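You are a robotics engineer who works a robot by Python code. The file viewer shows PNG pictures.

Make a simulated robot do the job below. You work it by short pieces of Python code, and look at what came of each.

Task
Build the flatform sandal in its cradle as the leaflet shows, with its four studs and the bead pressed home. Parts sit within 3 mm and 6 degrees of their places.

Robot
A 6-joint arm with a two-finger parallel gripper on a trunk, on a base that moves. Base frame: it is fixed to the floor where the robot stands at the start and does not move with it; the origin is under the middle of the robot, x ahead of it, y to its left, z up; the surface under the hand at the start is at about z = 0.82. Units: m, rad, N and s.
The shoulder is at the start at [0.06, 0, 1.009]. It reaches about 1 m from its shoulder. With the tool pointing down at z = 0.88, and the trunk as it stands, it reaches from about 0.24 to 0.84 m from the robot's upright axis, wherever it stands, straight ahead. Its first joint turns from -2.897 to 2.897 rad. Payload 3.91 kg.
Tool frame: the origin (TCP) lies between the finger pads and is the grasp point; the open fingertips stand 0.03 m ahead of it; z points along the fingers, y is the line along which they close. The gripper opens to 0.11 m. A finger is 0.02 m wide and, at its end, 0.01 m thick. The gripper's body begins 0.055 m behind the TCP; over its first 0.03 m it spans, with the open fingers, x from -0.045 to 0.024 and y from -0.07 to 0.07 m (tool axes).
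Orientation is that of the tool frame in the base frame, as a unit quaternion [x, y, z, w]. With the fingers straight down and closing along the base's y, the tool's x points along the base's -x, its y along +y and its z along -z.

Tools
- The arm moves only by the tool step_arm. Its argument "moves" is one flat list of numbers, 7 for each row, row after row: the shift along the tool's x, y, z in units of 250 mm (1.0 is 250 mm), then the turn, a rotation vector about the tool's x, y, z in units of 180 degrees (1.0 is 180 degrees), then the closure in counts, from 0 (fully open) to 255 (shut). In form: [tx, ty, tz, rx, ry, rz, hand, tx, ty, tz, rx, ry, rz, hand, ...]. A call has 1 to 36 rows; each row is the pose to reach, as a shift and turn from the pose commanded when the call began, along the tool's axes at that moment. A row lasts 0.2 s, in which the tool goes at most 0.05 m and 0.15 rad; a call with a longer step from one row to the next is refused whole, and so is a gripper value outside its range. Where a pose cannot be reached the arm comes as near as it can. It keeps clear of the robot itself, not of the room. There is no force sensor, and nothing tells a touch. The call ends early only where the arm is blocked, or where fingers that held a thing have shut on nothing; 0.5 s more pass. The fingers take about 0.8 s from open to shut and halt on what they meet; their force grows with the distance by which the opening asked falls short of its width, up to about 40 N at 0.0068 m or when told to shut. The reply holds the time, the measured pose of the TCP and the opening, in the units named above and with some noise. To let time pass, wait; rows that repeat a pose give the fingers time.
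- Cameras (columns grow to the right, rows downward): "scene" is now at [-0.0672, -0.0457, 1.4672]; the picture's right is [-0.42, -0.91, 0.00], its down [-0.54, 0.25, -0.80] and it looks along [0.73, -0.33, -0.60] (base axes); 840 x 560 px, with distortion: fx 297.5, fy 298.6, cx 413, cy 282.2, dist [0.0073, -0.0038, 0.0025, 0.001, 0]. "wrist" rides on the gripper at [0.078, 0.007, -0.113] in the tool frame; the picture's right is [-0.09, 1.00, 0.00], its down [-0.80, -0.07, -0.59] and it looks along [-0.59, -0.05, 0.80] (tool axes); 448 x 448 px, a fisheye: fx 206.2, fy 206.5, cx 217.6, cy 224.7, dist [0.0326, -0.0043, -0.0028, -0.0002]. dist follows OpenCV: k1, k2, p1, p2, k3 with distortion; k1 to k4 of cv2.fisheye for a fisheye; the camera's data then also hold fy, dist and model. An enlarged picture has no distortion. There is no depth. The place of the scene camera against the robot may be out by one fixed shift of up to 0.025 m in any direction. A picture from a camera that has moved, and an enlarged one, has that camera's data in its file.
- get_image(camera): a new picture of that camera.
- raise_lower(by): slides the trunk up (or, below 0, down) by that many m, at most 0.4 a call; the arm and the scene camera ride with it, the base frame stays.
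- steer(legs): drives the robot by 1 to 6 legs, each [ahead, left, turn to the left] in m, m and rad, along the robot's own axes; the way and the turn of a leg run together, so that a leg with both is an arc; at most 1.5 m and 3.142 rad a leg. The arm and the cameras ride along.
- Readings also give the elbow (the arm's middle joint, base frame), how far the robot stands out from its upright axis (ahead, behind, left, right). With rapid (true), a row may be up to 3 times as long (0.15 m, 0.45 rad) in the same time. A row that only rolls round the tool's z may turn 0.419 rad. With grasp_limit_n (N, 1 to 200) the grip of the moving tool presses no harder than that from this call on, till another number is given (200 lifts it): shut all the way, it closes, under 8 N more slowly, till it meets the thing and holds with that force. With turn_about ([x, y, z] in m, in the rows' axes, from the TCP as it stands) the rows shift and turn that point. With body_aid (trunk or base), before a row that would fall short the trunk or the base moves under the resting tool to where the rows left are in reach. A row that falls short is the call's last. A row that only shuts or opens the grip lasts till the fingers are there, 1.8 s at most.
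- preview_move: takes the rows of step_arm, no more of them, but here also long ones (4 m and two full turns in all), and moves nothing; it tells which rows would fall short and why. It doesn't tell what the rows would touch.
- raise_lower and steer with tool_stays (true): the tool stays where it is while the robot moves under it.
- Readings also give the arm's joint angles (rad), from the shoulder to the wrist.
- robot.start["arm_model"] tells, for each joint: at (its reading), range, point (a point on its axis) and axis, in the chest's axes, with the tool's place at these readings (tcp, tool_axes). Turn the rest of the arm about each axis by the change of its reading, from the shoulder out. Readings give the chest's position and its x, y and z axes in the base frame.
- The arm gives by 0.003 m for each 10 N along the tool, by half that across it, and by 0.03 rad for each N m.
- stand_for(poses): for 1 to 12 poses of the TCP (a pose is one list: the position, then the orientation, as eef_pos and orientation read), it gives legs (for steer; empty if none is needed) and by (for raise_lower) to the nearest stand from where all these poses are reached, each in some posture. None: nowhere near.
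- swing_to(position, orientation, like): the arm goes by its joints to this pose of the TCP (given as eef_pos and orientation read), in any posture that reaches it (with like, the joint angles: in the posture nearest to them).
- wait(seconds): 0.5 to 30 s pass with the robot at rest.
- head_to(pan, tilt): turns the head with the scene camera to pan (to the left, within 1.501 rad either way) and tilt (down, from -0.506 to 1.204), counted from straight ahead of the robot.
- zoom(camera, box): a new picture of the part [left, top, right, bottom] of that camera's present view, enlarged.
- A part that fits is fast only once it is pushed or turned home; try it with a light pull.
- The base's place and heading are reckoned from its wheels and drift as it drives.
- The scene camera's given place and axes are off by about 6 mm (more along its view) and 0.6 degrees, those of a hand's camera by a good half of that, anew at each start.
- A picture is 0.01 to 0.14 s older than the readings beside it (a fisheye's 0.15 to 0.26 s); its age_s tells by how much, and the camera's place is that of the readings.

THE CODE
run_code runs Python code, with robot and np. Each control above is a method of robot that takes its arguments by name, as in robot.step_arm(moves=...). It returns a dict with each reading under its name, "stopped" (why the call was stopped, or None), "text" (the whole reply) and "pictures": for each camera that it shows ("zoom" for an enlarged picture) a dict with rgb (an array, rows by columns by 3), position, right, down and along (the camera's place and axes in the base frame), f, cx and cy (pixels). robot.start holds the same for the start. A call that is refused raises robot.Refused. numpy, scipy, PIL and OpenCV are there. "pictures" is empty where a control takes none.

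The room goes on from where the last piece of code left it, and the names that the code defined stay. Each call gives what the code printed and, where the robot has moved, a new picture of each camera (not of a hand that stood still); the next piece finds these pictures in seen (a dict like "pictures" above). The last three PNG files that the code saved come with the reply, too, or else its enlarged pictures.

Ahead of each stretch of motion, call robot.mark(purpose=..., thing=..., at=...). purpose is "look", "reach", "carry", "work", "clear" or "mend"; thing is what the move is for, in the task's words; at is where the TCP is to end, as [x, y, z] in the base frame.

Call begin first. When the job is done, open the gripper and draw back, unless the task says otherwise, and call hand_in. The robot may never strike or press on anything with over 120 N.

Request:
begin()

```text
The code runs in /workdir/runs/start0.
clock: 0.0
eef_pos: [0.4776, 0.1649, 1.0843]
orientation: [0.0, 1.0, 0.0, 0.0]
finger_gap: 0.11
joint angles: [-0.522, 0.365, 0.0, 1.456, 0.0, 1.321, 0.522]
elbow: [0.1537, 0.0556, 1.4294]
trunk travel left (down, up): [-0.424, 0.116]
robot x, y, heading: [0.0021, -0.0014, -0.001]
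stands out: [0.526, 0.28, 0.28, 0.28]
chest position: [0.0008, -0.0, 1.0091]
chest axes: [[1.0, 0.0, -0.0007], [0.0, 1.0, -0.0006], [0.0007, 0.0006, 1.0]]
head pan, tilt: [-0.428, 0.639]
at 0 s; pictures: scene, wrist
```

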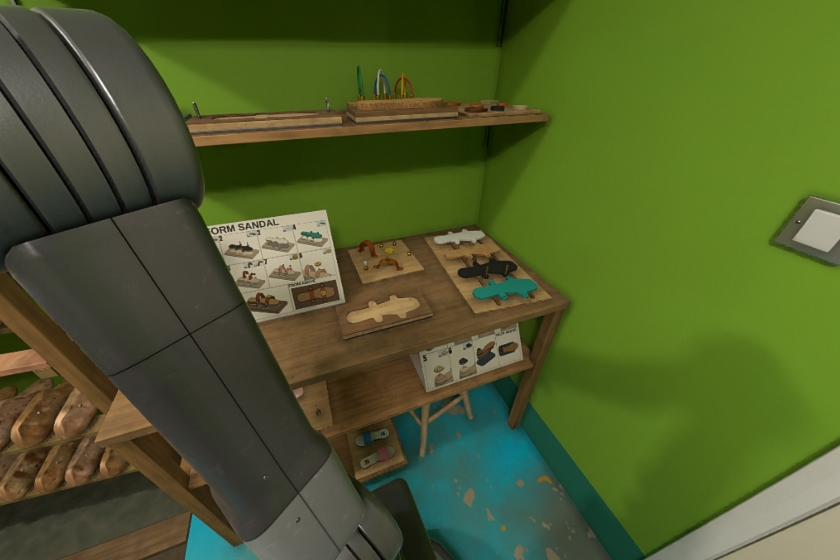

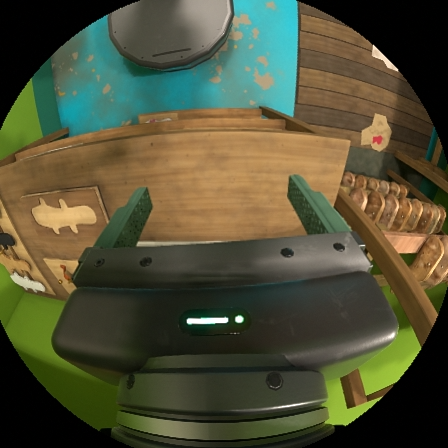

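```python
from PIL import Image
import cv2
print(robot.start.keys())
print(robot.start['arm_model'])
def save(p,name): Image.fromarray(p['rgb']).save(name)
def Z(box,name,cam='scene'):
    r=robot.zoom(camera=cam,box=box); p=r['pictures']['zoom']; save(p,name); print({k:v for k,v in p.items() if k!='rgb'},p['rgb'].shape); return p
z1=Z([200,195,360,335],'a.png')
z2=Z([335,215,445,305],'b.png')
z3=Z([420,215,560,325],'c.png')
```

```text
dict_keys(['stopped', 'text', 'clock', 'eef_pos', 'orientation', 'finger_gap', 'joint angles', 'elbow', 'trunk travel left (down, up)', 'robot x, y, heading', 'stands out', 'chest position', 'chest axes', 'head pan, tilt', 'pictures', 'arm_model'])
{'at': [-0.5222, 0.36495, 0.0, 1.45613, 0.0, 1.32052, 0.52203], 'range': [[-2.86234, 2.86234], [-1.46608, 2.05949], [0.0, 0.0], [0.03491, 2.6529], [-2.86234, 2.86234], [-2.00713, 2.00713], [-3.00197, 3.00197]], 'point': [[0.0594, -0.0005, -0.1798], [0.0593, -0.0006, 0.0002], [0.0991, 0.0223, 0.1207], [0.1516, 0.0524, 0.4198], [0.2376, 0.102, 0.3429], [0.4757, 0.1639, 0.2825], [0.4758, 0.1639, 0.2125]], 'axis': [[0.0007, 0.0006, -1.0], [-0.4988, 0.8667, 0.0002], [0.0, 0.0, 0.0], [-0.4988, 0.8667, 0.0002], [0.8399, 0.4834, -0.2468], [-0.4988, 0.8667, 0.0001], [0.0007, 0.0005, -1.0]], 'slides': [False, False, False, False, False, False, False], 'tcp': [0.4759, 0.164, 0.0775], 'tool_axes': [[-1.0, -0.0001, -0.0007], [-0.0001, 1.0, 0.0005], [0.0007, 0.0005, -1.0]]}
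{'position': array([-0.0672, -0.0457,  1.4672]), 'right': array([-4.153e-01, -9.097e-01,  8.000e-04]), 'down': array([-0.5426,  0.247 , -0.8028]), 'along': array([ 0.7301, -0.3339, -0.5962]), 'f': 1200.4, 'cx': 956.7, 'cy': 352.3, 'age_s': 0.043} (564, 840, 3)
{'position': array([-0.0672, -0.0457,  1.4672]), 'right': array([-4.153e-01, -9.097e-01,  8.000e-04]), 'down': array([-0.5426,  0.247 , -0.8028]), 'along': array([ 0.7301, -0.3339, -0.5962]), 'f': 1870.8, 'cx': 564.7, 'cy': 421.7, 'age_s': 0.043} (564, 840, 3)
{'position': array([-0.0672, -0.0457,  1.4672]), 'right': array([-4.153e-01, -9.097e-01,  8.000e-04]), 'down': array([-0.5426,  0.247 , -0.8028]), 'along': array([ 0.7301, -0.3339, -0.5962]), 'f': 1530.8, 'cx': 24.7, 'cy': 345.0, 'age_s': 0.043} (564, 840, 3)
at 0 s; pictures: a.png, b.png, c.png
```

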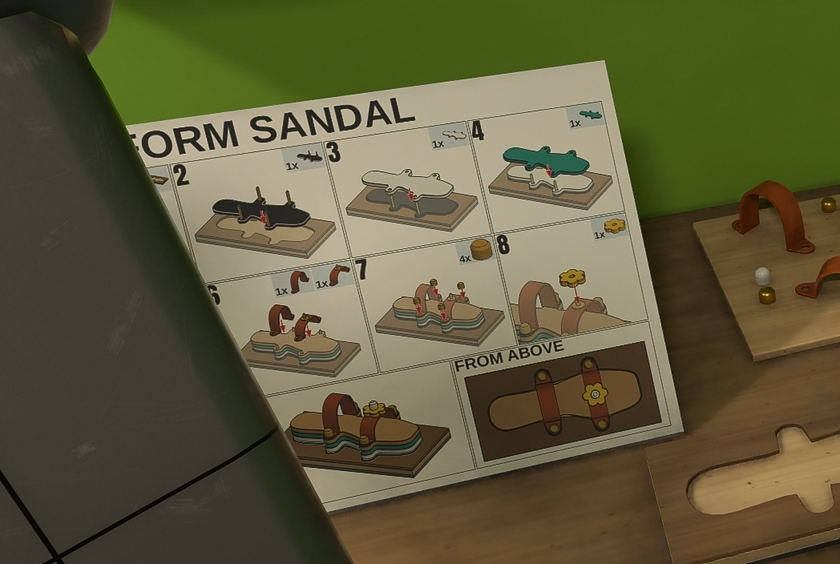

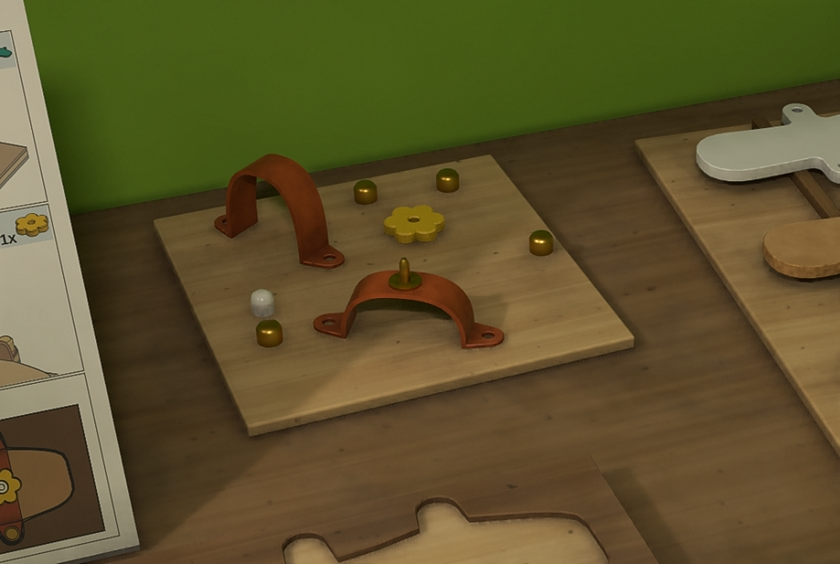

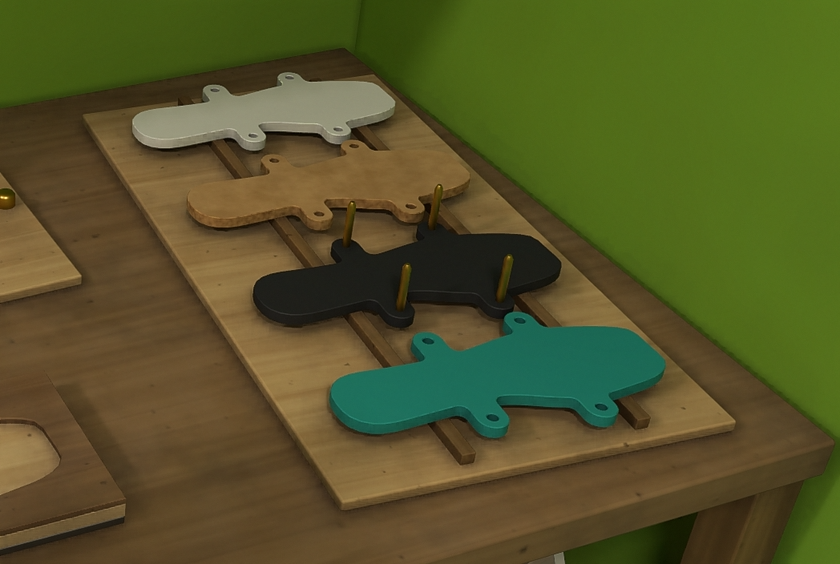

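```python
za=Z([215,215,290,265],'a.png')
zb=Z([265,215,340,265],'b.png')
zc=Z([335,280,440,345],'c.png')
```

```text
{'position': array([-0.0672, -0.0457,  1.4672]), 'right': array([-4.153e-01, -9.097e-01,  8.000e-04]), 'down': array([-0.5426,  0.247 , -0.8028]), 'along': array([ 0.7301, -0.3339, -0.5962]), 'f': 3331.6, 'cx': 2218.0, 'cy': 755.7, 'age_s': 0.043} (564, 840, 3)
{'position': array([-0.0672, -0.0457,  1.4672]), 'right': array([-4.153e-01, -9.097e-01,  8.000e-04]), 'down': array([-0.5426,  0.247 , -0.8028]), 'along': array([ 0.7301, -0.3339, -0.5962]), 'f': 3327.9, 'cx': 1656.7, 'cy': 753.8, 'age_s': 0.043} (564, 840, 3)
{'position': array([-0.0672, -0.0457,  1.4672]), 'right': array([-4.153e-01, -9.097e-01,  8.000e-04]), 'down': array([-0.5426,  0.247 , -0.8028]), 'along': array([ 0.7301, -0.3339, -0.5962]), 'f': 2381.3, 'cx': 624.1, 'cy': 41.1, 'age_s': 0.043} (564, 840, 3)
at 0 s; pictures: a.png, b.png, c.png
```

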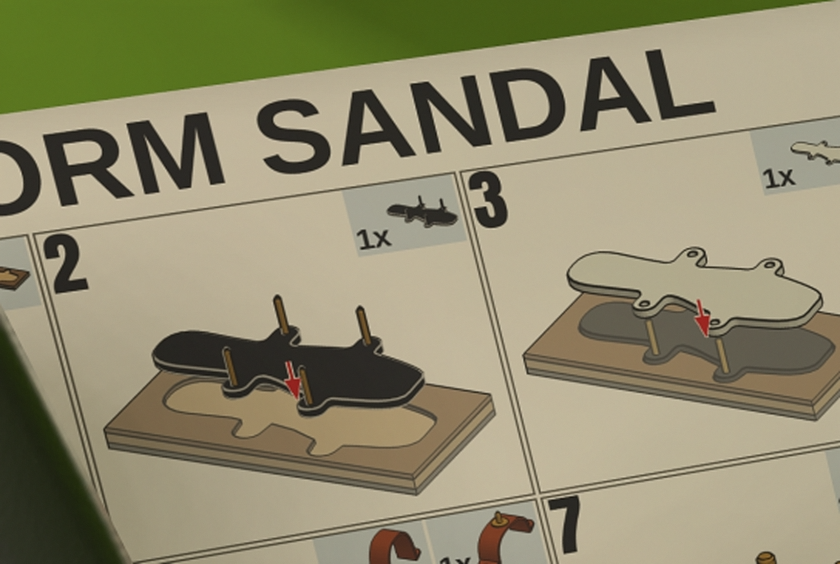

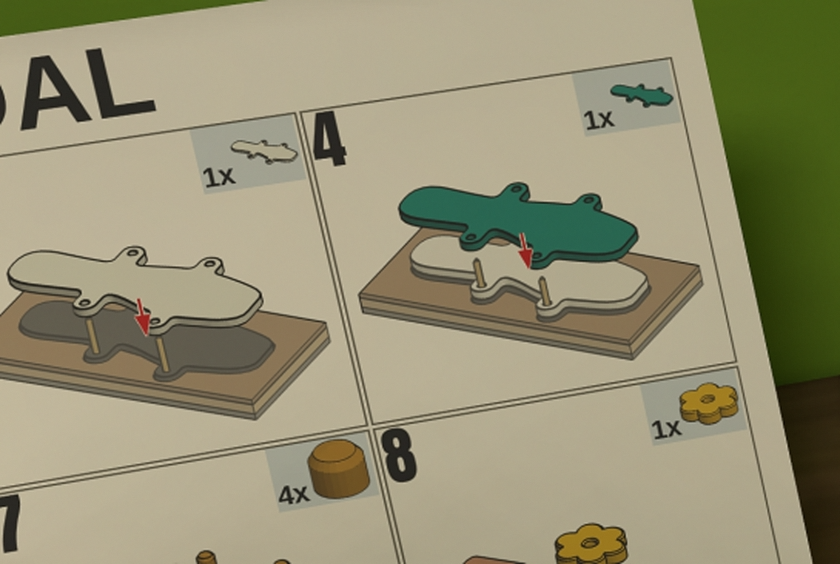

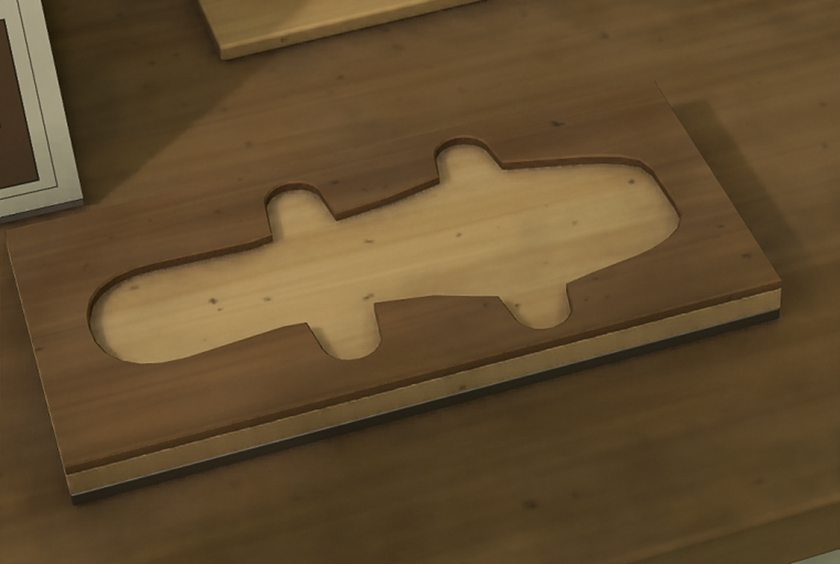

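```python
za2=Z([230,250,305,300],'a.png')
zb2=Z([280,268,345,312],'b.png')
zc2=Z([235,280,300,325],'c.png')
```

```text
{'position': array([-0.0672, -0.0457,  1.4672]), 'right': array([-4.153e-01, -9.097e-01,  8.000e-04]), 'down': array([-0.5426,  0.247 , -0.8028]), 'along': array([ 0.7301, -0.3339, -0.5962]), 'f': 3331.6, 'cx': 2049.4, 'cy': 364.4, 'age_s': 0.043} (564, 840, 3)
{'position': array([-0.0672, -0.0457,  1.4672]), 'right': array([-4.153e-01, -9.097e-01,  8.000e-04]), 'down': array([-0.5426,  0.247 , -0.8028]), 'along': array([ 0.7301, -0.3339, -0.5962]), 'f': 3822.8, 'cx': 1711.0, 'cy': 183.8, 'age_s': 0.043} (564, 840, 3)
{'position': array([-0.0672, -0.0457,  1.4672]), 'right': array([-4.153e-01, -9.097e-01,  8.000e-04]), 'down': array([-0.5426,  0.247 , -0.8028]), 'along': array([ 0.7301, -0.3339, -0.5962]), 'f': 3731.4, 'cx': 2243.9, 'cy': 31.0, 'age_s': 0.043} (564, 840, 3)
at 0 s; pictures: a.png, b.png, c.png
```

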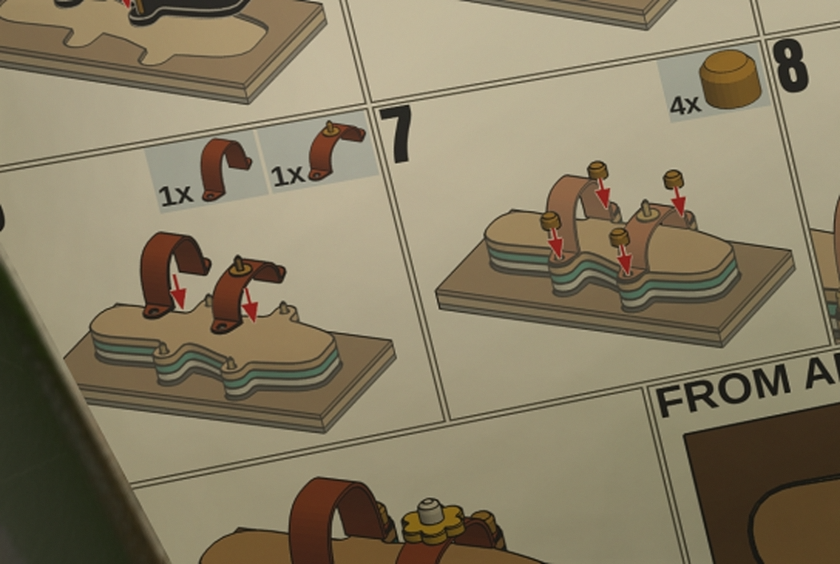

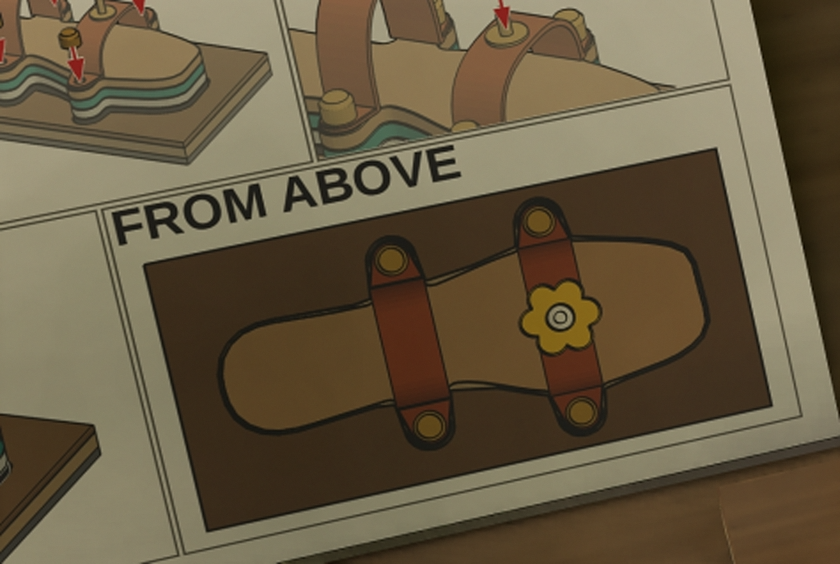

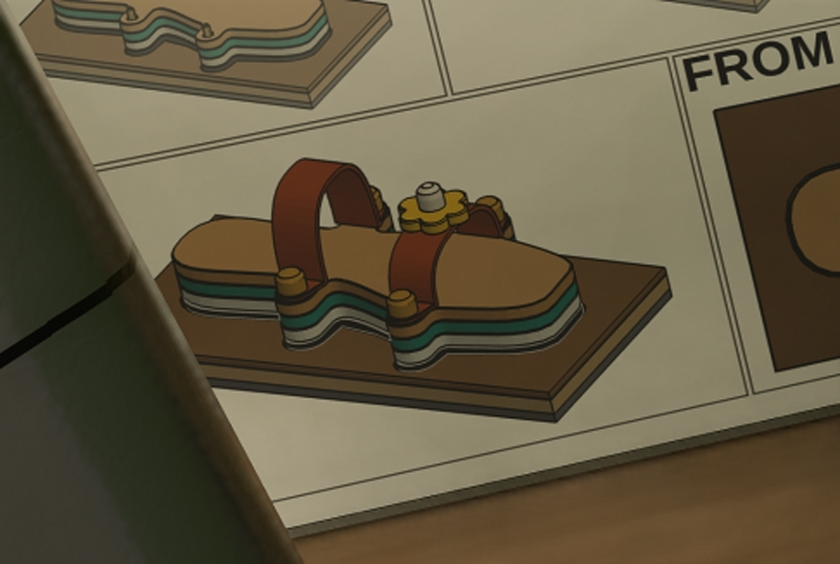

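```python
from scipy.spatial.transform import Rotation as Rot
from scipy.optimize import least_squares
np.set_printoptions(precision=4,suppress=True,linewidth=160)
S0=robot.start['pictures']['scene']; W0=robot.start['pictures']['wrist']
print({k:v for k,v in S0.items() if k!='rgb'}); print({k:v for k,v in W0.items() if k!='rgb'})
def camR(p):
    R=np.stack([p['right'],p['down'],p['along']],1).astype(float)
    U,_,Vt=np.linalg.svd(R); return U@Vt
def Kd(p):
    return np.array([[p['f'],0,p['cx']],[0,p.get('fy',p['f']),p['cy']],[0,0,1.]])
def raycam(p,uv):
    uv=np.asarray(uv,float).reshape(-1,1,2)
    if 'dist' in p:
        if 'fish' in str(p.get('model')): n=cv2.fisheye.undistortPoints(uv,Kd(p),np.array(p['dist'],float))
        else: n=cv2.undistortPoints(uv,Kd(p),np.array(p['dist'],float))
        n=n.reshape(-1,2)
    else:
        n=(uv.reshape(-1,2)-[p['cx'],p['cy']])/p['f']
    return np.c_[n,np.ones(len(n))]
def ray(p,uv):
    d=raycam(p,uv)@camR(p).T
    return d/np.linalg.norm(d,axis=1,keepdims=True)
def onz(p,uv,z):
    d=ray(p,uv); o=np.array(p['position'],float)
    return (o+d*((z-o[2])/d[:,2])[:,None]).squeeze()
def proj(p,X):
    X=np.asarray(X,float).reshape(-1,3)
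    c=(X-p['position'])@camR(p)
    if 'dist' in p:
        if 'fish' in str(p.get('model')):
            r=np.hypot(c[:,0],c[:,1]); th=np.arctan2(r,c[:,2]); k=p['dist']
            td=th*(1+k[0]*th**2+k[1]*th**4+k[2]*th**6+k[3]*th**8)
            n=c[:,:2]*(td/np.maximum(r,1e-12))[:,None]
            return (n*[p['f'],p.get('fy',p['f'])]+[p['cx'],p['cy']]).squeeze()
        return cv2.projectPoints(c,np.zeros(3),np.zeros(3),Kd(p),np.array(p['dist'],float))[0].squeeze()
    return (c[:,:2]/c[:,2:]*p['f']+[p['cx'],p['cy']]).squeeze()
def ortho(p,z,xr,yr,res=0.0005,grid=0.05):
    # picture: up=+x, right=-y
    xs=np.arange(xr[1],xr[0],-res); ys=np.arange(yr[1],yr[0],-res)
    X,Y=np.meshgrid(xs,ys,indexing='ij')
    uv=proj(p,np.c_[X.ravel(),Y.ravel(),np.full(X.size,z)]).reshape(*X.shape,2).astype(np.float32)
    im=cv2.remap(p['rgb'],uv[...,0],uv[...,1],cv2.INTER_CUBIC).copy()
    if grid:
        for x in np.arange(np.ceil(xr[0]/grid)*grid,xr[1],grid):
            r=int(round((xr[1]-x)/res)); cv2.line(im,(0,r),(14,r),(255,255,0),1); cv2.putText(im,'%.3f'%x,(15,r+4),0,0.4,(255,255,0),1)
            for y in np.arange(np.ceil(yr[0]/grid)*grid,yr[1],grid):
                c=int(round((yr[1]-y)/res)); cv2.drawMarker(im,(c,r),(0,255,255),0,5,1)
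        for y in np.arange(np.ceil(yr[0]/grid)*grid,yr[1],grid):
            c=int(round((yr[1]-y)/res)); cv2.line(im,(c,0),(c,10),(255,255,0),1); cv2.putText(im,'%.3f'%y,(c-22,22),0,0.4,(255,255,0),1)
    return im
def Z(box,name=None,cam='scene'):
    r=robot.zoom(camera=cam,box=[float(b) for b in box]); p=r['pictures']['zoom']
    if name: save(p,name)
    return p
zall=Z([320,205,580,360])
Image.fromarray(ortho(zall,0.835,(0.35,0.95),(-0.85,0.0),0.001)).save('a.png')
print('table corners',onz(S0,[[571,301],[477,225],[96,441]],0.82))
print('leaflet base',onz(S0,[[345,302],[258,322]],0.82))
for z in (1.1,1.2,1.25,1.3): print(z,onz(S0,[[549,117],[195,138],[490,104]],z))
```

```text
{'position': array([-0.0672, -0.0457,  1.4672]), 'right': array([-0.4153, -0.9097,  0.0008]), 'down': array([-0.5426,  0.247 , -0.8028]), 'along': array([ 0.7301, -0.3339, -0.5962]), 'f': 297.5, 'cx': 413.0, 'cy': 282.2, 'fy': 298.6, 'dist': array([ 0.0073, -0.0038,  0.0025,  0.001 ,  0.    ]), 'model': 'radial', 'age_s': 0.043}
{'position': array([0.3982, 0.171 , 1.1994]), 'right': array([0.0872, 0.9962, 0.0001]), 'down': array([ 0.8008, -0.0701,  0.5949]), 'along': array([ 0.5925, -0.0518, -0.8038]), 'f': 206.2, 'cx': 217.6, 'cy': 224.7, 'fy': 206.5, 'dist': array([ 0.0326, -0.0043, -0.0028, -0.0002]), 'model': 'fisheye', 'age_s': 0.192}
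table corners [[ 0.4107 -0.8476  0.82  ]
 [ 1.0233 -0.8902  0.82  ]
 [ 0.4951  0.4389  0.82  ]]
leaflet base [[ 0.7192 -0.1549  0.82  ]
 [ 0.738   0.113   0.82  ]]
1.1 [[ 1.9783 -2.1993  1.1   ]
 [ 2.2318  0.3332  1.1   ]
 [ 2.9315 -2.3144  1.1   ]]
1.2 [[ 1.4212 -1.6128  1.2   ]
 [ 1.6057  0.23    1.2   ]
 [ 2.1149 -1.6966  1.2   ]]
1.25 [[ 1.1427 -1.3196  1.25  ]
 [ 1.2927  0.1784  1.25  ]
 [ 1.7065 -1.3876  1.25  ]]
1.3 [[ 0.8642 -1.0263  1.3   ]
 [ 0.9796  0.1268  1.3   ]
 [ 1.2982 -1.0787  1.3   ]]
at 0 s; pictures: a.png
```

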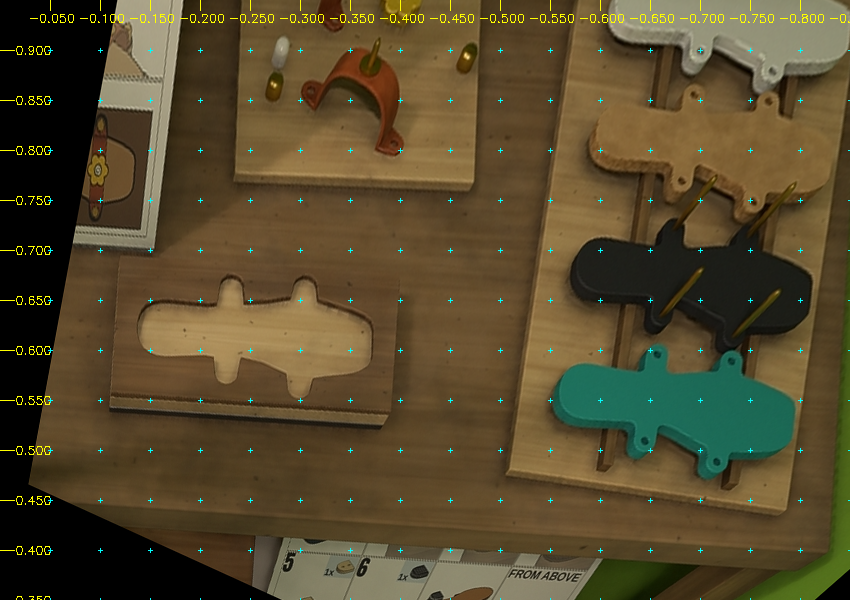

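```python
for i in range(4):
    r=robot.get_image(camera='wrist'); p=r['pictures']['wrist']; print(p['position'],p['right'],p['along'],[k for k in r.keys()], r['text'])
zf=Z([300,310,600,560],'a.png')
zw=Z([0,0,448,260],'b.png',cam='wrist')
zs=Z([170,50,570,260],'c.png')
print('stool feet',onz(S0,[[423,455],[470,419]],0),'leg',onz(S0,[[513,429]],0))
for z in (0,0.05,0.1,0.2): print('tray',onz(S0,[[406,462],[357,482]],z))
print(onz(W0,[[170,70],[110,25],[232,25]],0.25))
```

```text
[0.3982 0.171  1.1994] [0.0872 0.9962 0.0001] [ 0.5925 -0.0518 -0.8038] ['stopped', 'text', 'taken', 'pictures'] taken
[0.3982 0.171  1.1994] [0.0872 0.9962 0.0001] [ 0.5925 -0.0518 -0.8038] ['stopped', 'text', 'taken', 'pictures'] taken
[0.3982 0.171  1.1994] [0.0872 0.9962 0.0001] [ 0.5925 -0.0518 -0.8038] ['stopped', 'text', 'taken', 'pictures'] taken
[0.3982 0.171  1.1994] [0.0872 0.9962 0.0001] [ 0.5925 -0.0518 -0.8038] ['stopped', 'text', 'taken', 'pictures'] taken
stool feet [[ 0.4936 -0.3536  0.    ]
 [ 0.5487 -0.6477  0.    ]] leg [ 0.4177 -0.8138  0.    ]
tray [[ 0.4989 -0.2699  0.    ]
 [ 0.5142 -0.0445  0.    ]]
tray [[ 0.4797 -0.2622  0.05  ]
 [ 0.4944 -0.0445  0.05  ]]
tray [[ 0.4604 -0.2546  0.1   ]
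 [ 0.4746 -0.0446  0.1   ]]
tray [[ 0.4218 -0.2393  0.2   ]
 [ 0.4349 -0.0447  0.2   ]]
[[ 0.2754 -0.0192  0.25  ]
 [-0.0172 -0.2622  0.25  ]
 [ 0.1015  0.2556  0.25  ]]
at 0 s; pictures: a.png, b.png, c.png
```

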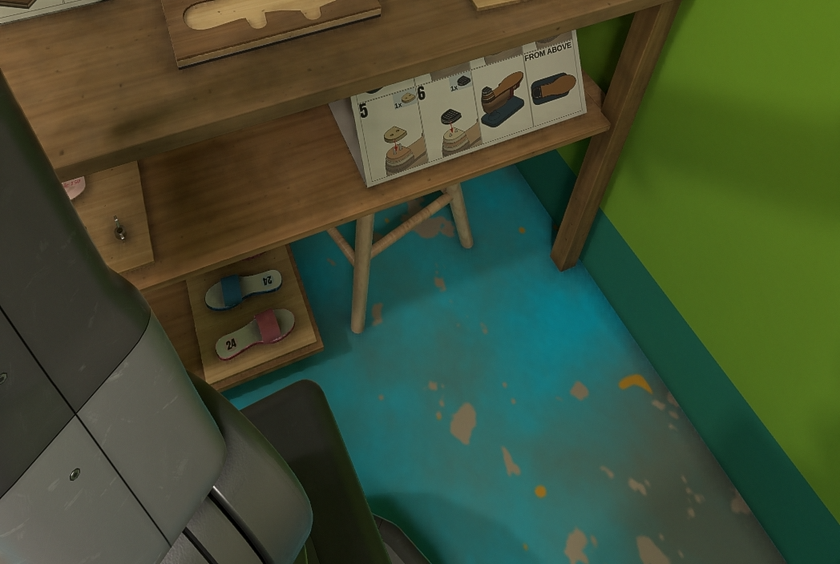

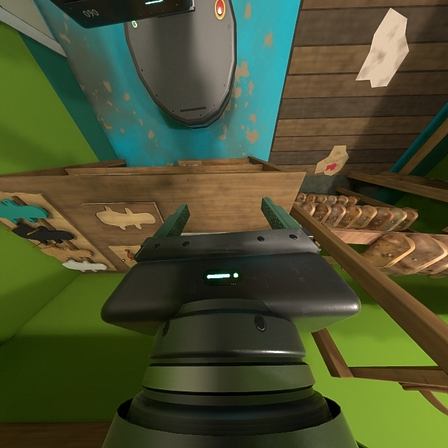

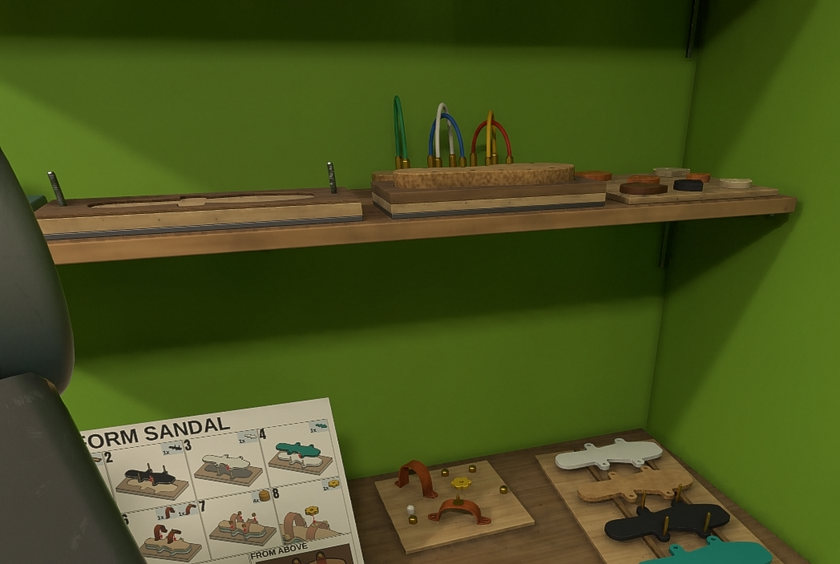

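```python
w0a=Z([15,175,115,255],None,cam='wrist')
w0b=Z([0,130,70,200],None,cam='wrist')
w0c=Z([300,110,380,190],None,cam='wrist')
w0d=Z([120,90,220,170],None,cam='wrist')
def up(im,s): return cv2.resize(im,None,fx=s,fy=s,interpolation=cv2.INTER_CUBIC)
Image.fromarray(np.vstack([np.hstack([w0a['rgb'],w0b['rgb']]),np.hstack([w0c['rgb'],w0d['rgb']])])).save('a.png')
for p in (w0a,w0b,w0c,w0d): print({k:v for k,v in p.items() if k!='rgb'})
Image.fromarray(ortho(W0,0.835,(0.35,0.95),(-0.85,0.0),0.001)).save('b.png')
Image.fromarray(ortho(zall,0.826,(0.7,1.1),(-0.9,-0.15),0.0008)).save('c.png')
```

```text
{'position': array([0.3982, 0.171 , 1.1994]), 'right': array([0.0872, 0.9962, 0.0001]), 'down': array([ 0.8008, -0.0701,  0.5949]), 'along': array([ 0.5925, -0.0518, -0.8038]), 'f': 480.8, 'cx': 706.8, 'cy': 258.6, 'age_s': 0.192}
{'position': array([0.3982, 0.171 , 1.1994]), 'right': array([0.0872, 0.9962, 0.0001]), 'down': array([ 0.8008, -0.0701,  0.5949]), 'along': array([ 0.5925, -0.0518, -0.8038]), 'f': 433.0, 'cx': 818.7, 'cy': 432.8, 'age_s': 0.192}
{'position': array([0.3982, 0.171 , 1.1994]), 'right': array([0.0872, 0.9962, 0.0001]), 'down': array([ 0.8008, -0.0701,  0.5949]), 'along': array([ 0.5925, -0.0518, -0.8038]), 'f': 641.1, 'cx': -272.0, 'cy': 534.7, 'age_s': 0.192}
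{'position': array([0.3982, 0.171 , 1.1994]), 'right': array([0.0872, 0.9962, 0.0001]), 'down': array([ 0.8008, -0.0701,  0.5949]), 'along': array([ 0.5925, -0.0518, -0.8038]), 'f': 736.6, 'cx': 437.8, 'cy': 625.3, 'age_s': 0.192}
at 0 s; pictures: a.png, b.png, c.png
```

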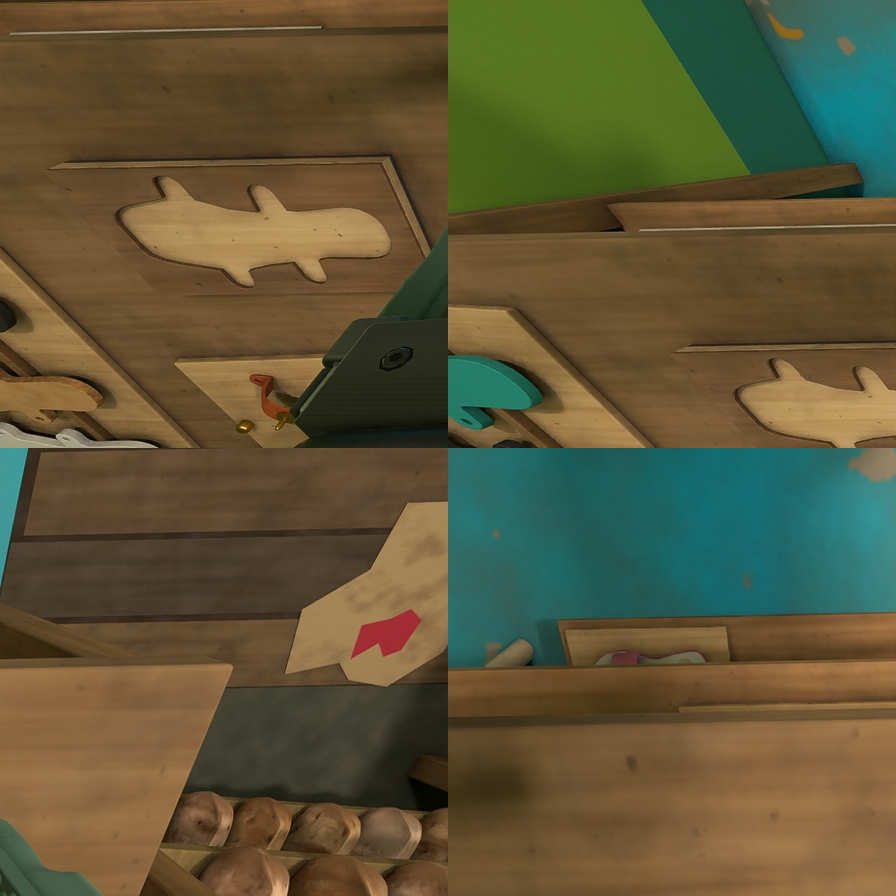

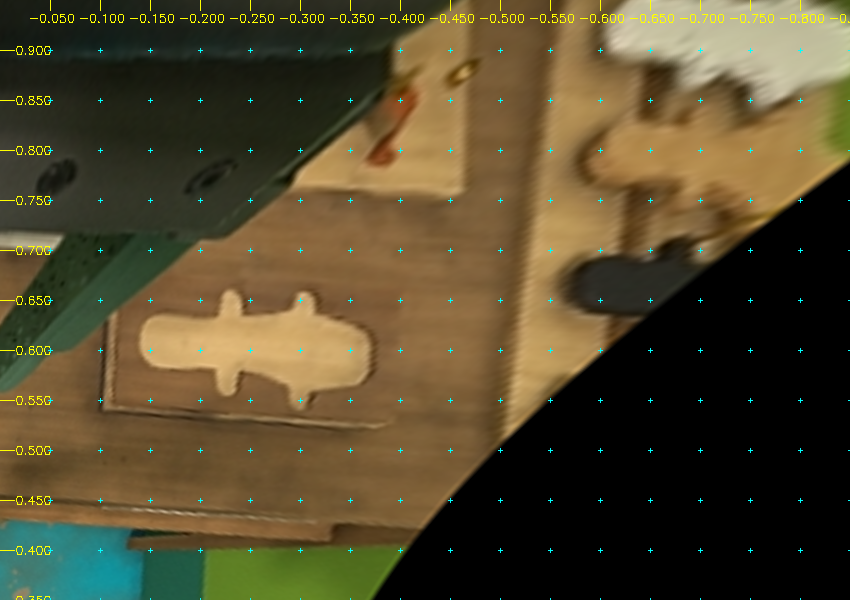

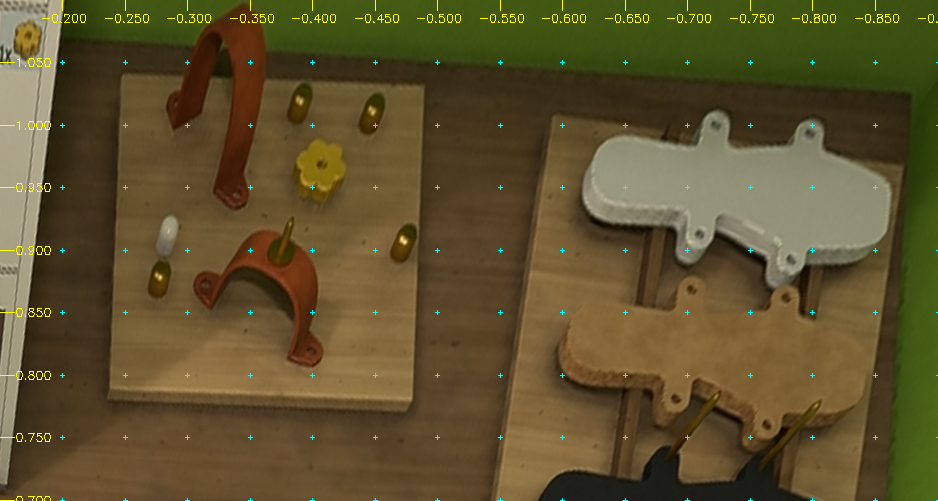

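```python
def tri(obs):
    A=np.zeros((3,3)); b=np.zeros(3); L=[]
    for p,uv in obs:
        d=ray(p,uv)[0]; o=np.array(p['position'],float); M=np.eye(3)-np.outer(d,d); A+=M; b+=M@o; L.append((M,o))
    X=np.linalg.solve(A,b)
    return X,np.array([np.linalg.norm(M@(X-o)) for M,o in L])
print('stool foot',tri([(zf,(357,331)),(w0d,(77,197))]))
print('low shelf corner',tri([(zf,(323,348)),(w0d,(111,173))]))
print('mid shelf corner',tri([(zf,(610,124)),(w0b,(160,204))]))
print('table left corner',tri([(S0,(96,441)),(w0c,(232,216))]))
print('cradle corner',tri([(zc,(66,469)),(w0a,(381,166))]),tri([(zc,(780,283)),(w0a,(46,171))]))
print('tray corner',tri([(z2,(634,340)),(w0a,(174,362))]))
print('wall foot',onz(zf,[[582,265],[780,540]],0))
AM=robot.start['arm_model']
def fk_chest(q):
    T=np.eye(4); pts=[]
    for i in range(7):
        a=np.array(AM['axis'][i]); p=np.array(AM['point'][i]); pts.append(T[:3,:3]@p+T[:3,3])
        if np.linalg.norm(a)<0.5: continue
        R=Rot.from_rotvec(a/np.linalg.norm(a)*(q[i]-AM['at'][i])).as_matrix(); M=np.eye(4); M[:3,:3]=R; M[:3,3]=p-R@p; T=T@M
    return T[:3,:3]@np.array(AM['tcp'])+T[:3,3], T[:3,:3]@np.array(AM['tool_axes']).T, pts
RD=np.diag([-1.,1,-1])
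def Ry(deg): return Rot.from_euler('z',deg,degrees=True).as_matrix()@RD
def ik(P,R,base,q0=None,zc_=1.009):
    Rb=Rot.from_euler('z',base[2]).as_matrix(); Pc=Rb.T@(np.array(P)-[base[0],base[1],zc_]); Rc=Rb.T@R
    q0=np.array(AM['at']) if q0 is None else np.array(q0)
    def f(q):
        p,r,_=fk_chest(q); return np.r_[p-Pc,0.3*Rot.from_matrix(r@Rc.T).as_rotvec(),q[2]]
    s=least_squares(f,q0); 
    return s.x,np.linalg.norm(s.fun),[Rb@p+[base[0],base[1],zc_] for p in fk_chest(s.x)[2]]
base=(0.175,-0.48,-0.12)
for n,P,y in [('stud far',(1.0,-0.385,0.859),0),('white',(0.94,-0.67,0.87),85),('teal',(0.54,-0.61,0.87),85),('cradle',(0.605,-0.2,0.88),86),('cradle180',(0.65,-0.23,0.92),176),('far up',(0.97,-0.385,0.96),0)]:
    q,e,pts=ik(P,Ry(y),base); print(n,q,round(e,4),'elbow',pts[3],'wrist',pts[5])
print(robot.stand_for(poses=[[1.0,-0.385,0.859,0,1,0,0],[0.94,-0.67,0.87,*Rot.from_matrix(Ry(85)).as_quat()]])['text'])
```

```text
stool foot (array([ 0.4857, -0.3448,  0.013 ]), array([0.001, 0.001]))
low shelf corner (array([ 0.4578, -0.2589,  0.0857]), array([0.0006, 0.0006]))
mid shelf corner (array([ 0.4231, -0.7948,  0.4965]), array([0.0029, 0.0029]))
table left corner (array([0.4869, 0.4308, 0.8288]), array([0.0012, 0.0012]))
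cradle corner (array([ 0.5478, -0.1092,  0.841 ]), array([0.0018, 0.0018])) (array([ 0.5281, -0.3841,  0.8417]), array([0.002, 0.002]))
tray corner (array([ 0.7673, -0.4736,  0.8298]), array([0.0027, 0.0027]))
wall foot [[ 0.4093 -0.8574  0.    ]
 [-0.0909 -0.8411  0.    ]]
stud far [-0.3376  1.3906 -0.      0.2419 -0.0002  1.51    0.2175] 0.0 elbow [ 0.638  -0.3984  1.1358] wrist [ 1.    -0.385  1.064]
white [ 0.0432  1.2205 -0.      0.5756 -0.0006  1.3461 -1.6466] 0.0 elbow [ 0.6153 -0.5507  1.2039] wrist [ 0.94   -0.6699  1.075 ]
teal [ 0.061   0.5275 -0.      2.051  -0.0011  0.5637 -1.6636] 0.0 elbow [ 0.404  -0.5191  1.406 ] wrist [ 0.54   -0.6099  1.075 ]
cradle [-0.9183  0.7025  0.      1.632   0.0004  0.808  -0.7029] 0.0 elbow [ 0.4008 -0.3162  1.3699] wrist [ 0.605 -0.2    1.085]
cradle180 [-0.8078  0.6635 -0.      1.5438  0.0002  0.9352  3.8991] 0.0 elbow [ 0.4077 -0.3447  1.3789] wrist [ 0.65   -0.2299  1.125 ]
far up [-0.3463  1.1903 -0.      0.383  -0.0002  1.5691  0.2263] 0.0 elbow [ 0.6046 -0.4024  1.2156] wrist [ 0.97  -0.385  1.165]
legs: [[0.225, -0.525, 0.0]]
by: 0.0
at 0 s; pictures: scene, wrist
```

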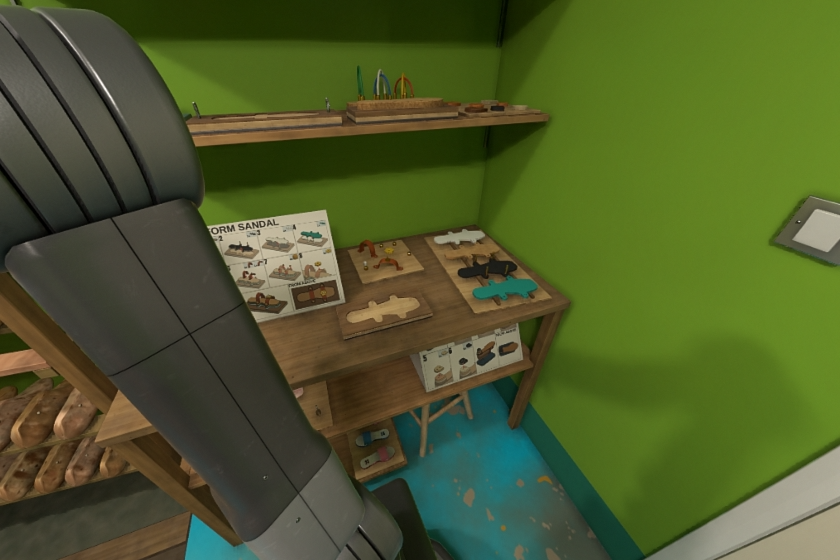

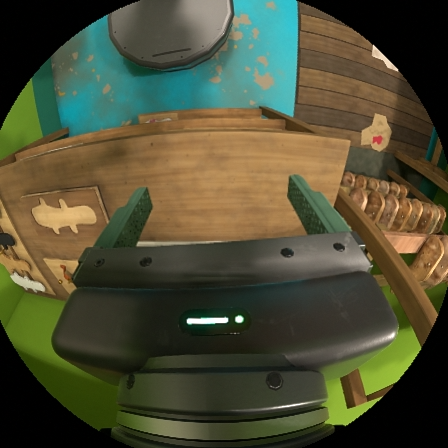

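```python
phi=-0.10; d=np.array([0.183,-0.489])
M=np.array([[np.sin(phi),np.cos(phi)-1],[1-np.cos(phi),np.sin(phi)]])/phi
al=np.linalg.solve(M,d); print(al)
robot.mark(purpose='reach',thing='black outsole',at=[0.675,-0.375,1.086])
r=robot.steer(legs=[[float(al[0]),float(al[1]),phi]])
print(r['text'])
```

```text
[ 0.2073 -0.4794]
clock: 3.2
eef_pos: [0.6724, -0.3791, 1.0849]
orientation: [0.049, 0.999, 0.0, -0.001]
finger_gap: 0.11
joint angles: [-0.522, 0.367, 0.0, 1.454, 0.0, 1.323, 0.522]
elbow: [0.3409, -0.4583, 1.4289]
trunk travel left (down, up): [-0.424, 0.116]
robot x, y, heading: [0.1816, -0.4934, -0.098]
stands out: [0.526, 0.28, 0.28, 0.28]
chest position: [0.1818, -0.4957, 1.0078]
chest axes: [[0.9952, -0.0979, -0.0005], [0.0979, 0.9952, -0.0008], [0.0006, 0.0007, 1.0]]
head pan, tilt: [-0.428, 0.639]
at 3 s; pictures: scene, wrist
```

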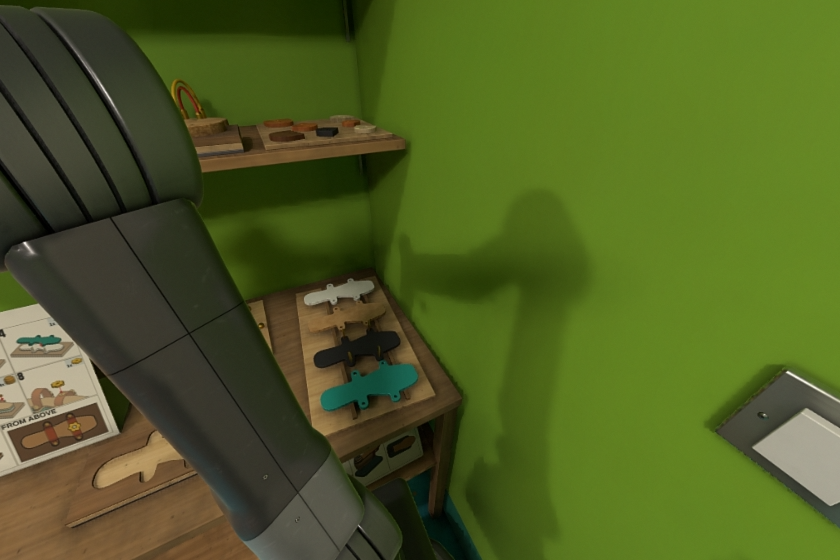

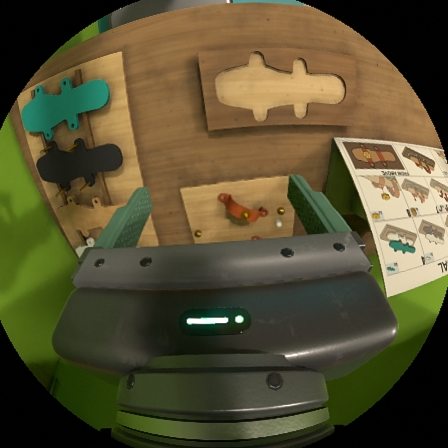

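```python
import time,pickle
LAST=r
class View:
    def __init__(s,cam,tiles,base): s.cam=cam; s.tiles=tiles; s.base=base
def capture(cam,region=None,step=None):
    base=robot.get_image(camera=cam)['pictures'][cam]; tiles=[]
    if cam=='wrist':
        w=h=74; region=region or (20,10,428,262); sx=sy=step or 62
    else:
        w,h=138,92; region=region or (200,150,640,460); sx,sy=120,78
    nx=max(1,int(np.ceil((region[2]-region[0]-w)/sx))+1); ny=max(1,int(np.ceil((region[3]-region[1]-h)/sy))+1)
    for x in np.linspace(region[0],max(region[0],region[2]-w),nx):
        for y in np.linspace(region[1],max(region[1],region[3]-h),ny):
            if cam=='wrist' and np.hypot(x+w/2-218,y+h/2-225)>215: continue
            try: tiles.append(Z([x,y,x+w,y+h],None,cam))
            except robot.Refused as e: print('ref',e)
    return View(cam,tiles,base)
def sample(v,c):
    # c: (H,W,3) camera-frame points
    H,W=c.shape[:2]; b=dict(v.base); b.update(position=np.zeros(3),right=[1,0,0],down=[0,1,0],along=[0,0,1])
    if v.cam=='wrist': uv=proj(b,c.reshape(-1,3)).reshape(H,W,2).astype(np.float32)
    else: uv=(c[...,:2]/c[...,2:]*[b['f'],b['fy']]+[b['cx'],b['cy']]).astype(np.float32)
    im=cv2.remap(b['rgb'],uv[...,0],uv[...,1],cv2.INTER_CUBIC).copy(); best=np.zeros((H,W))
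    n=c[...,:2]/np.maximum(c[...,2:],1e-6)
    for t in v.tiles:
        u=(n[...,0]*t['f']+t['cx']).astype(np.float32); w=(n[...,1]*t['f']+t['cy']).astype(np.float32); hh,ww=t['rgb'].shape[:2]
        sc=np.minimum(np.minimum(u-2,ww-3-u),np.minimum(w-2,hh-7-w)); m=sc>best
        if m.any():
            im[m]=cv2.remap(t['rgb'],np.clip(u,-9,9999),np.clip(w,-9,9999),cv2.INTER_CUBIC)[m]; best[m]=sc[m]
    return im
CAL={'wrist':np.zeros(6),'scene':np.zeros(6)}
def pose(v,cal=None):
    cal=CAL[v.cam] if cal is None else cal
    R=camR(v.base); return np.array(v.base['position'])+R@cal[:3], R@Rot.from_rotvec(cal[3:6]).as_matrix()
def vortho(v,z,xr,yr,res=0.0004,grid=0.02):
    xs=np.arange(xr[1],xr[0],-res); ys=np.arange(yr[1],yr[0],-res); X,Y=np.meshgrid(xs,ys,indexing='ij')
    o,R=pose(v); im=sample(v,(np.dstack([X,Y,np.full(X.shape,z)])-o)@R)
    if grid:
        gx=np.arange(np.ceil(xr[0]/grid)*grid,xr[1],grid); gy=np.arange(np.ceil(yr[0]/grid)*grid,yr[1],grid)
        for x in gx:
            r_=int(round((xr[1]-x)/res)); cv2.putText(im,'%.3f'%x,(1,r_+4),0,0.35,(255,255,0),1)
            for y in gy: cv2.drawMarker(im,(int(round((yr[1]-y)/res)),r_),(0,255,255),0,3,1)
        for y in gy: cv2.putText(im,'%.3f'%y,(int(round((yr[1]-y)/res))-22,10),0,0.35,(255,255,0),1)
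    return im
def put(im,name): Image.fromarray(im).save(name)
V={}
t=time.time(); V['w1']=capture('wrist'); print(time.time()-t,len(V['w1'].tiles))
t=time.time(); V['s1']=capture('scene',(280,265,450,430)); V['s1'].tiles+=capture('scene',(55,420,200,530)).tiles; print(time.time()-t)
put(vortho(V['w1'],0.84,(0.5,0.72),(-0.44,-0.08)),'a.png')
put(vortho(V['w1'],0.845,(0.45,0.78),(-0.86,-0.5)),'b.png')
put(vortho(V['s1'],0.845,(0.45,0.78),(-0.86,-0.5)),'c.png')
```

```text
20.466214418411255 26
10.913732528686523
at 3 s; pictures: a.png, b.png, c.png
```

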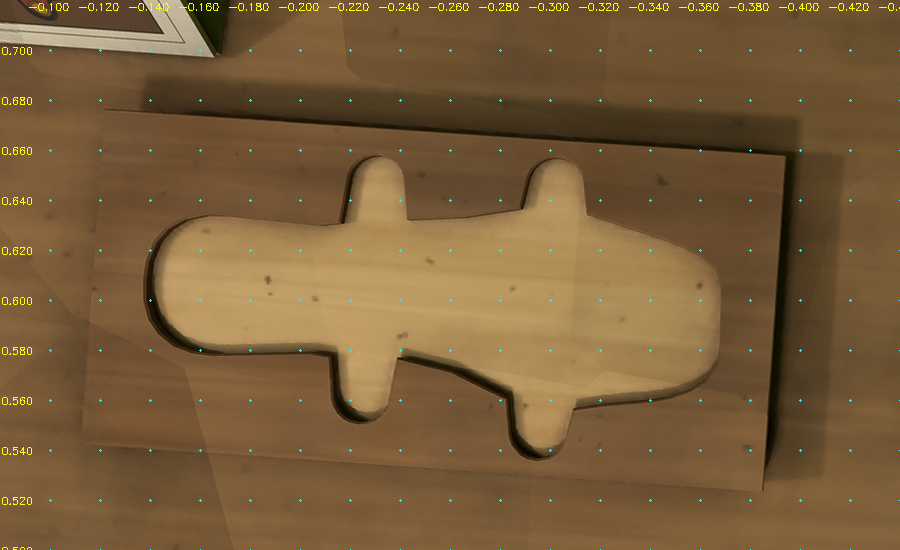

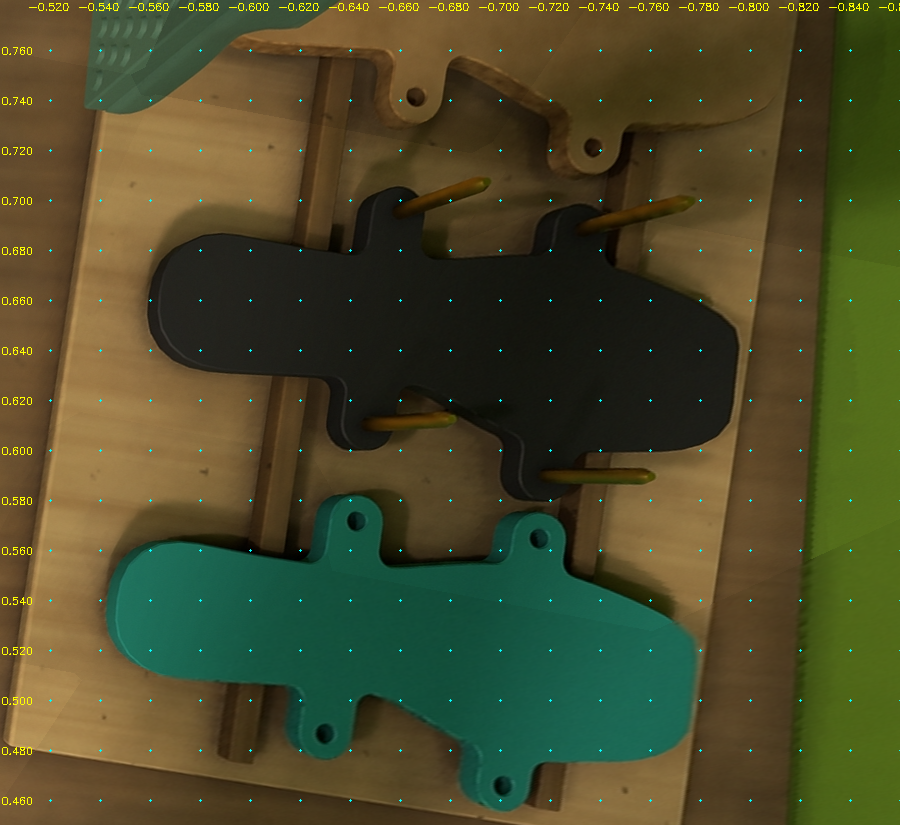

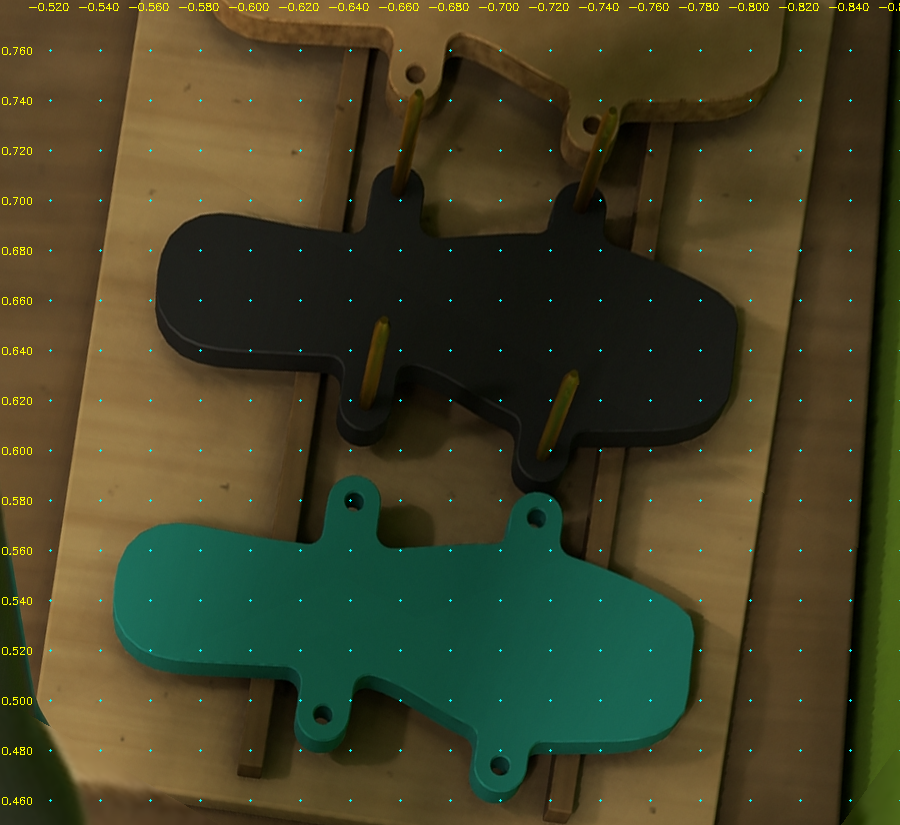

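```python
def vlook(v,X,half,size=600,upv=(0,0,1)):
    o,R=pose(v); a=np.array(X,float)-o; d=np.linalg.norm(a); a/=d
    rt=np.cross(a,upv); rt/=np.linalg.norm(rt); dn=np.cross(a,rt)
    W,H=(size,size) if np.isscalar(size) else size
    f=W/2/(half/d); cx,cy=(W-1)/2,(H-1)/2
    u,w=np.meshgrid((np.arange(W)-cx)/f,(np.arange(H)-cy)/f)
    D=a+u[...,None]*rt+w[...,None]*dn
    return dict(rgb=sample(v,D@R),position=o,right=rt,down=dn,along=a,f=f,cx=cx,cy=cy,Rv=R,view=v)
for b in ([330,130,404,204],[374,130,448,204],[374,190,448,264],[374,235,448,309],[340,190,414,264]):
    V['w1'].tiles.append(Z(b,None,'wrist'))
put(vlook(V['w1'],(0.78,-0.02,0.93),0.2,900)['rgb'],'a.png')
def camview(v,half=0.75,size=900,cy=0.0):
    W,H=(size,size) if np.isscalar(size) else size
    f=W/2/half
    u,w=np.meshgrid((np.arange(W)-(W-1)/2)/f,(np.arange(H)-(H-1)/2)/f+cy)
    return sample(v,np.dstack([u,w,np.ones_like(u)]))
put(camview(V['w1'],0.9,(1200,500),-0.1),'b.png')
```

```text
at 3 s; pictures: a.png, b.png
```

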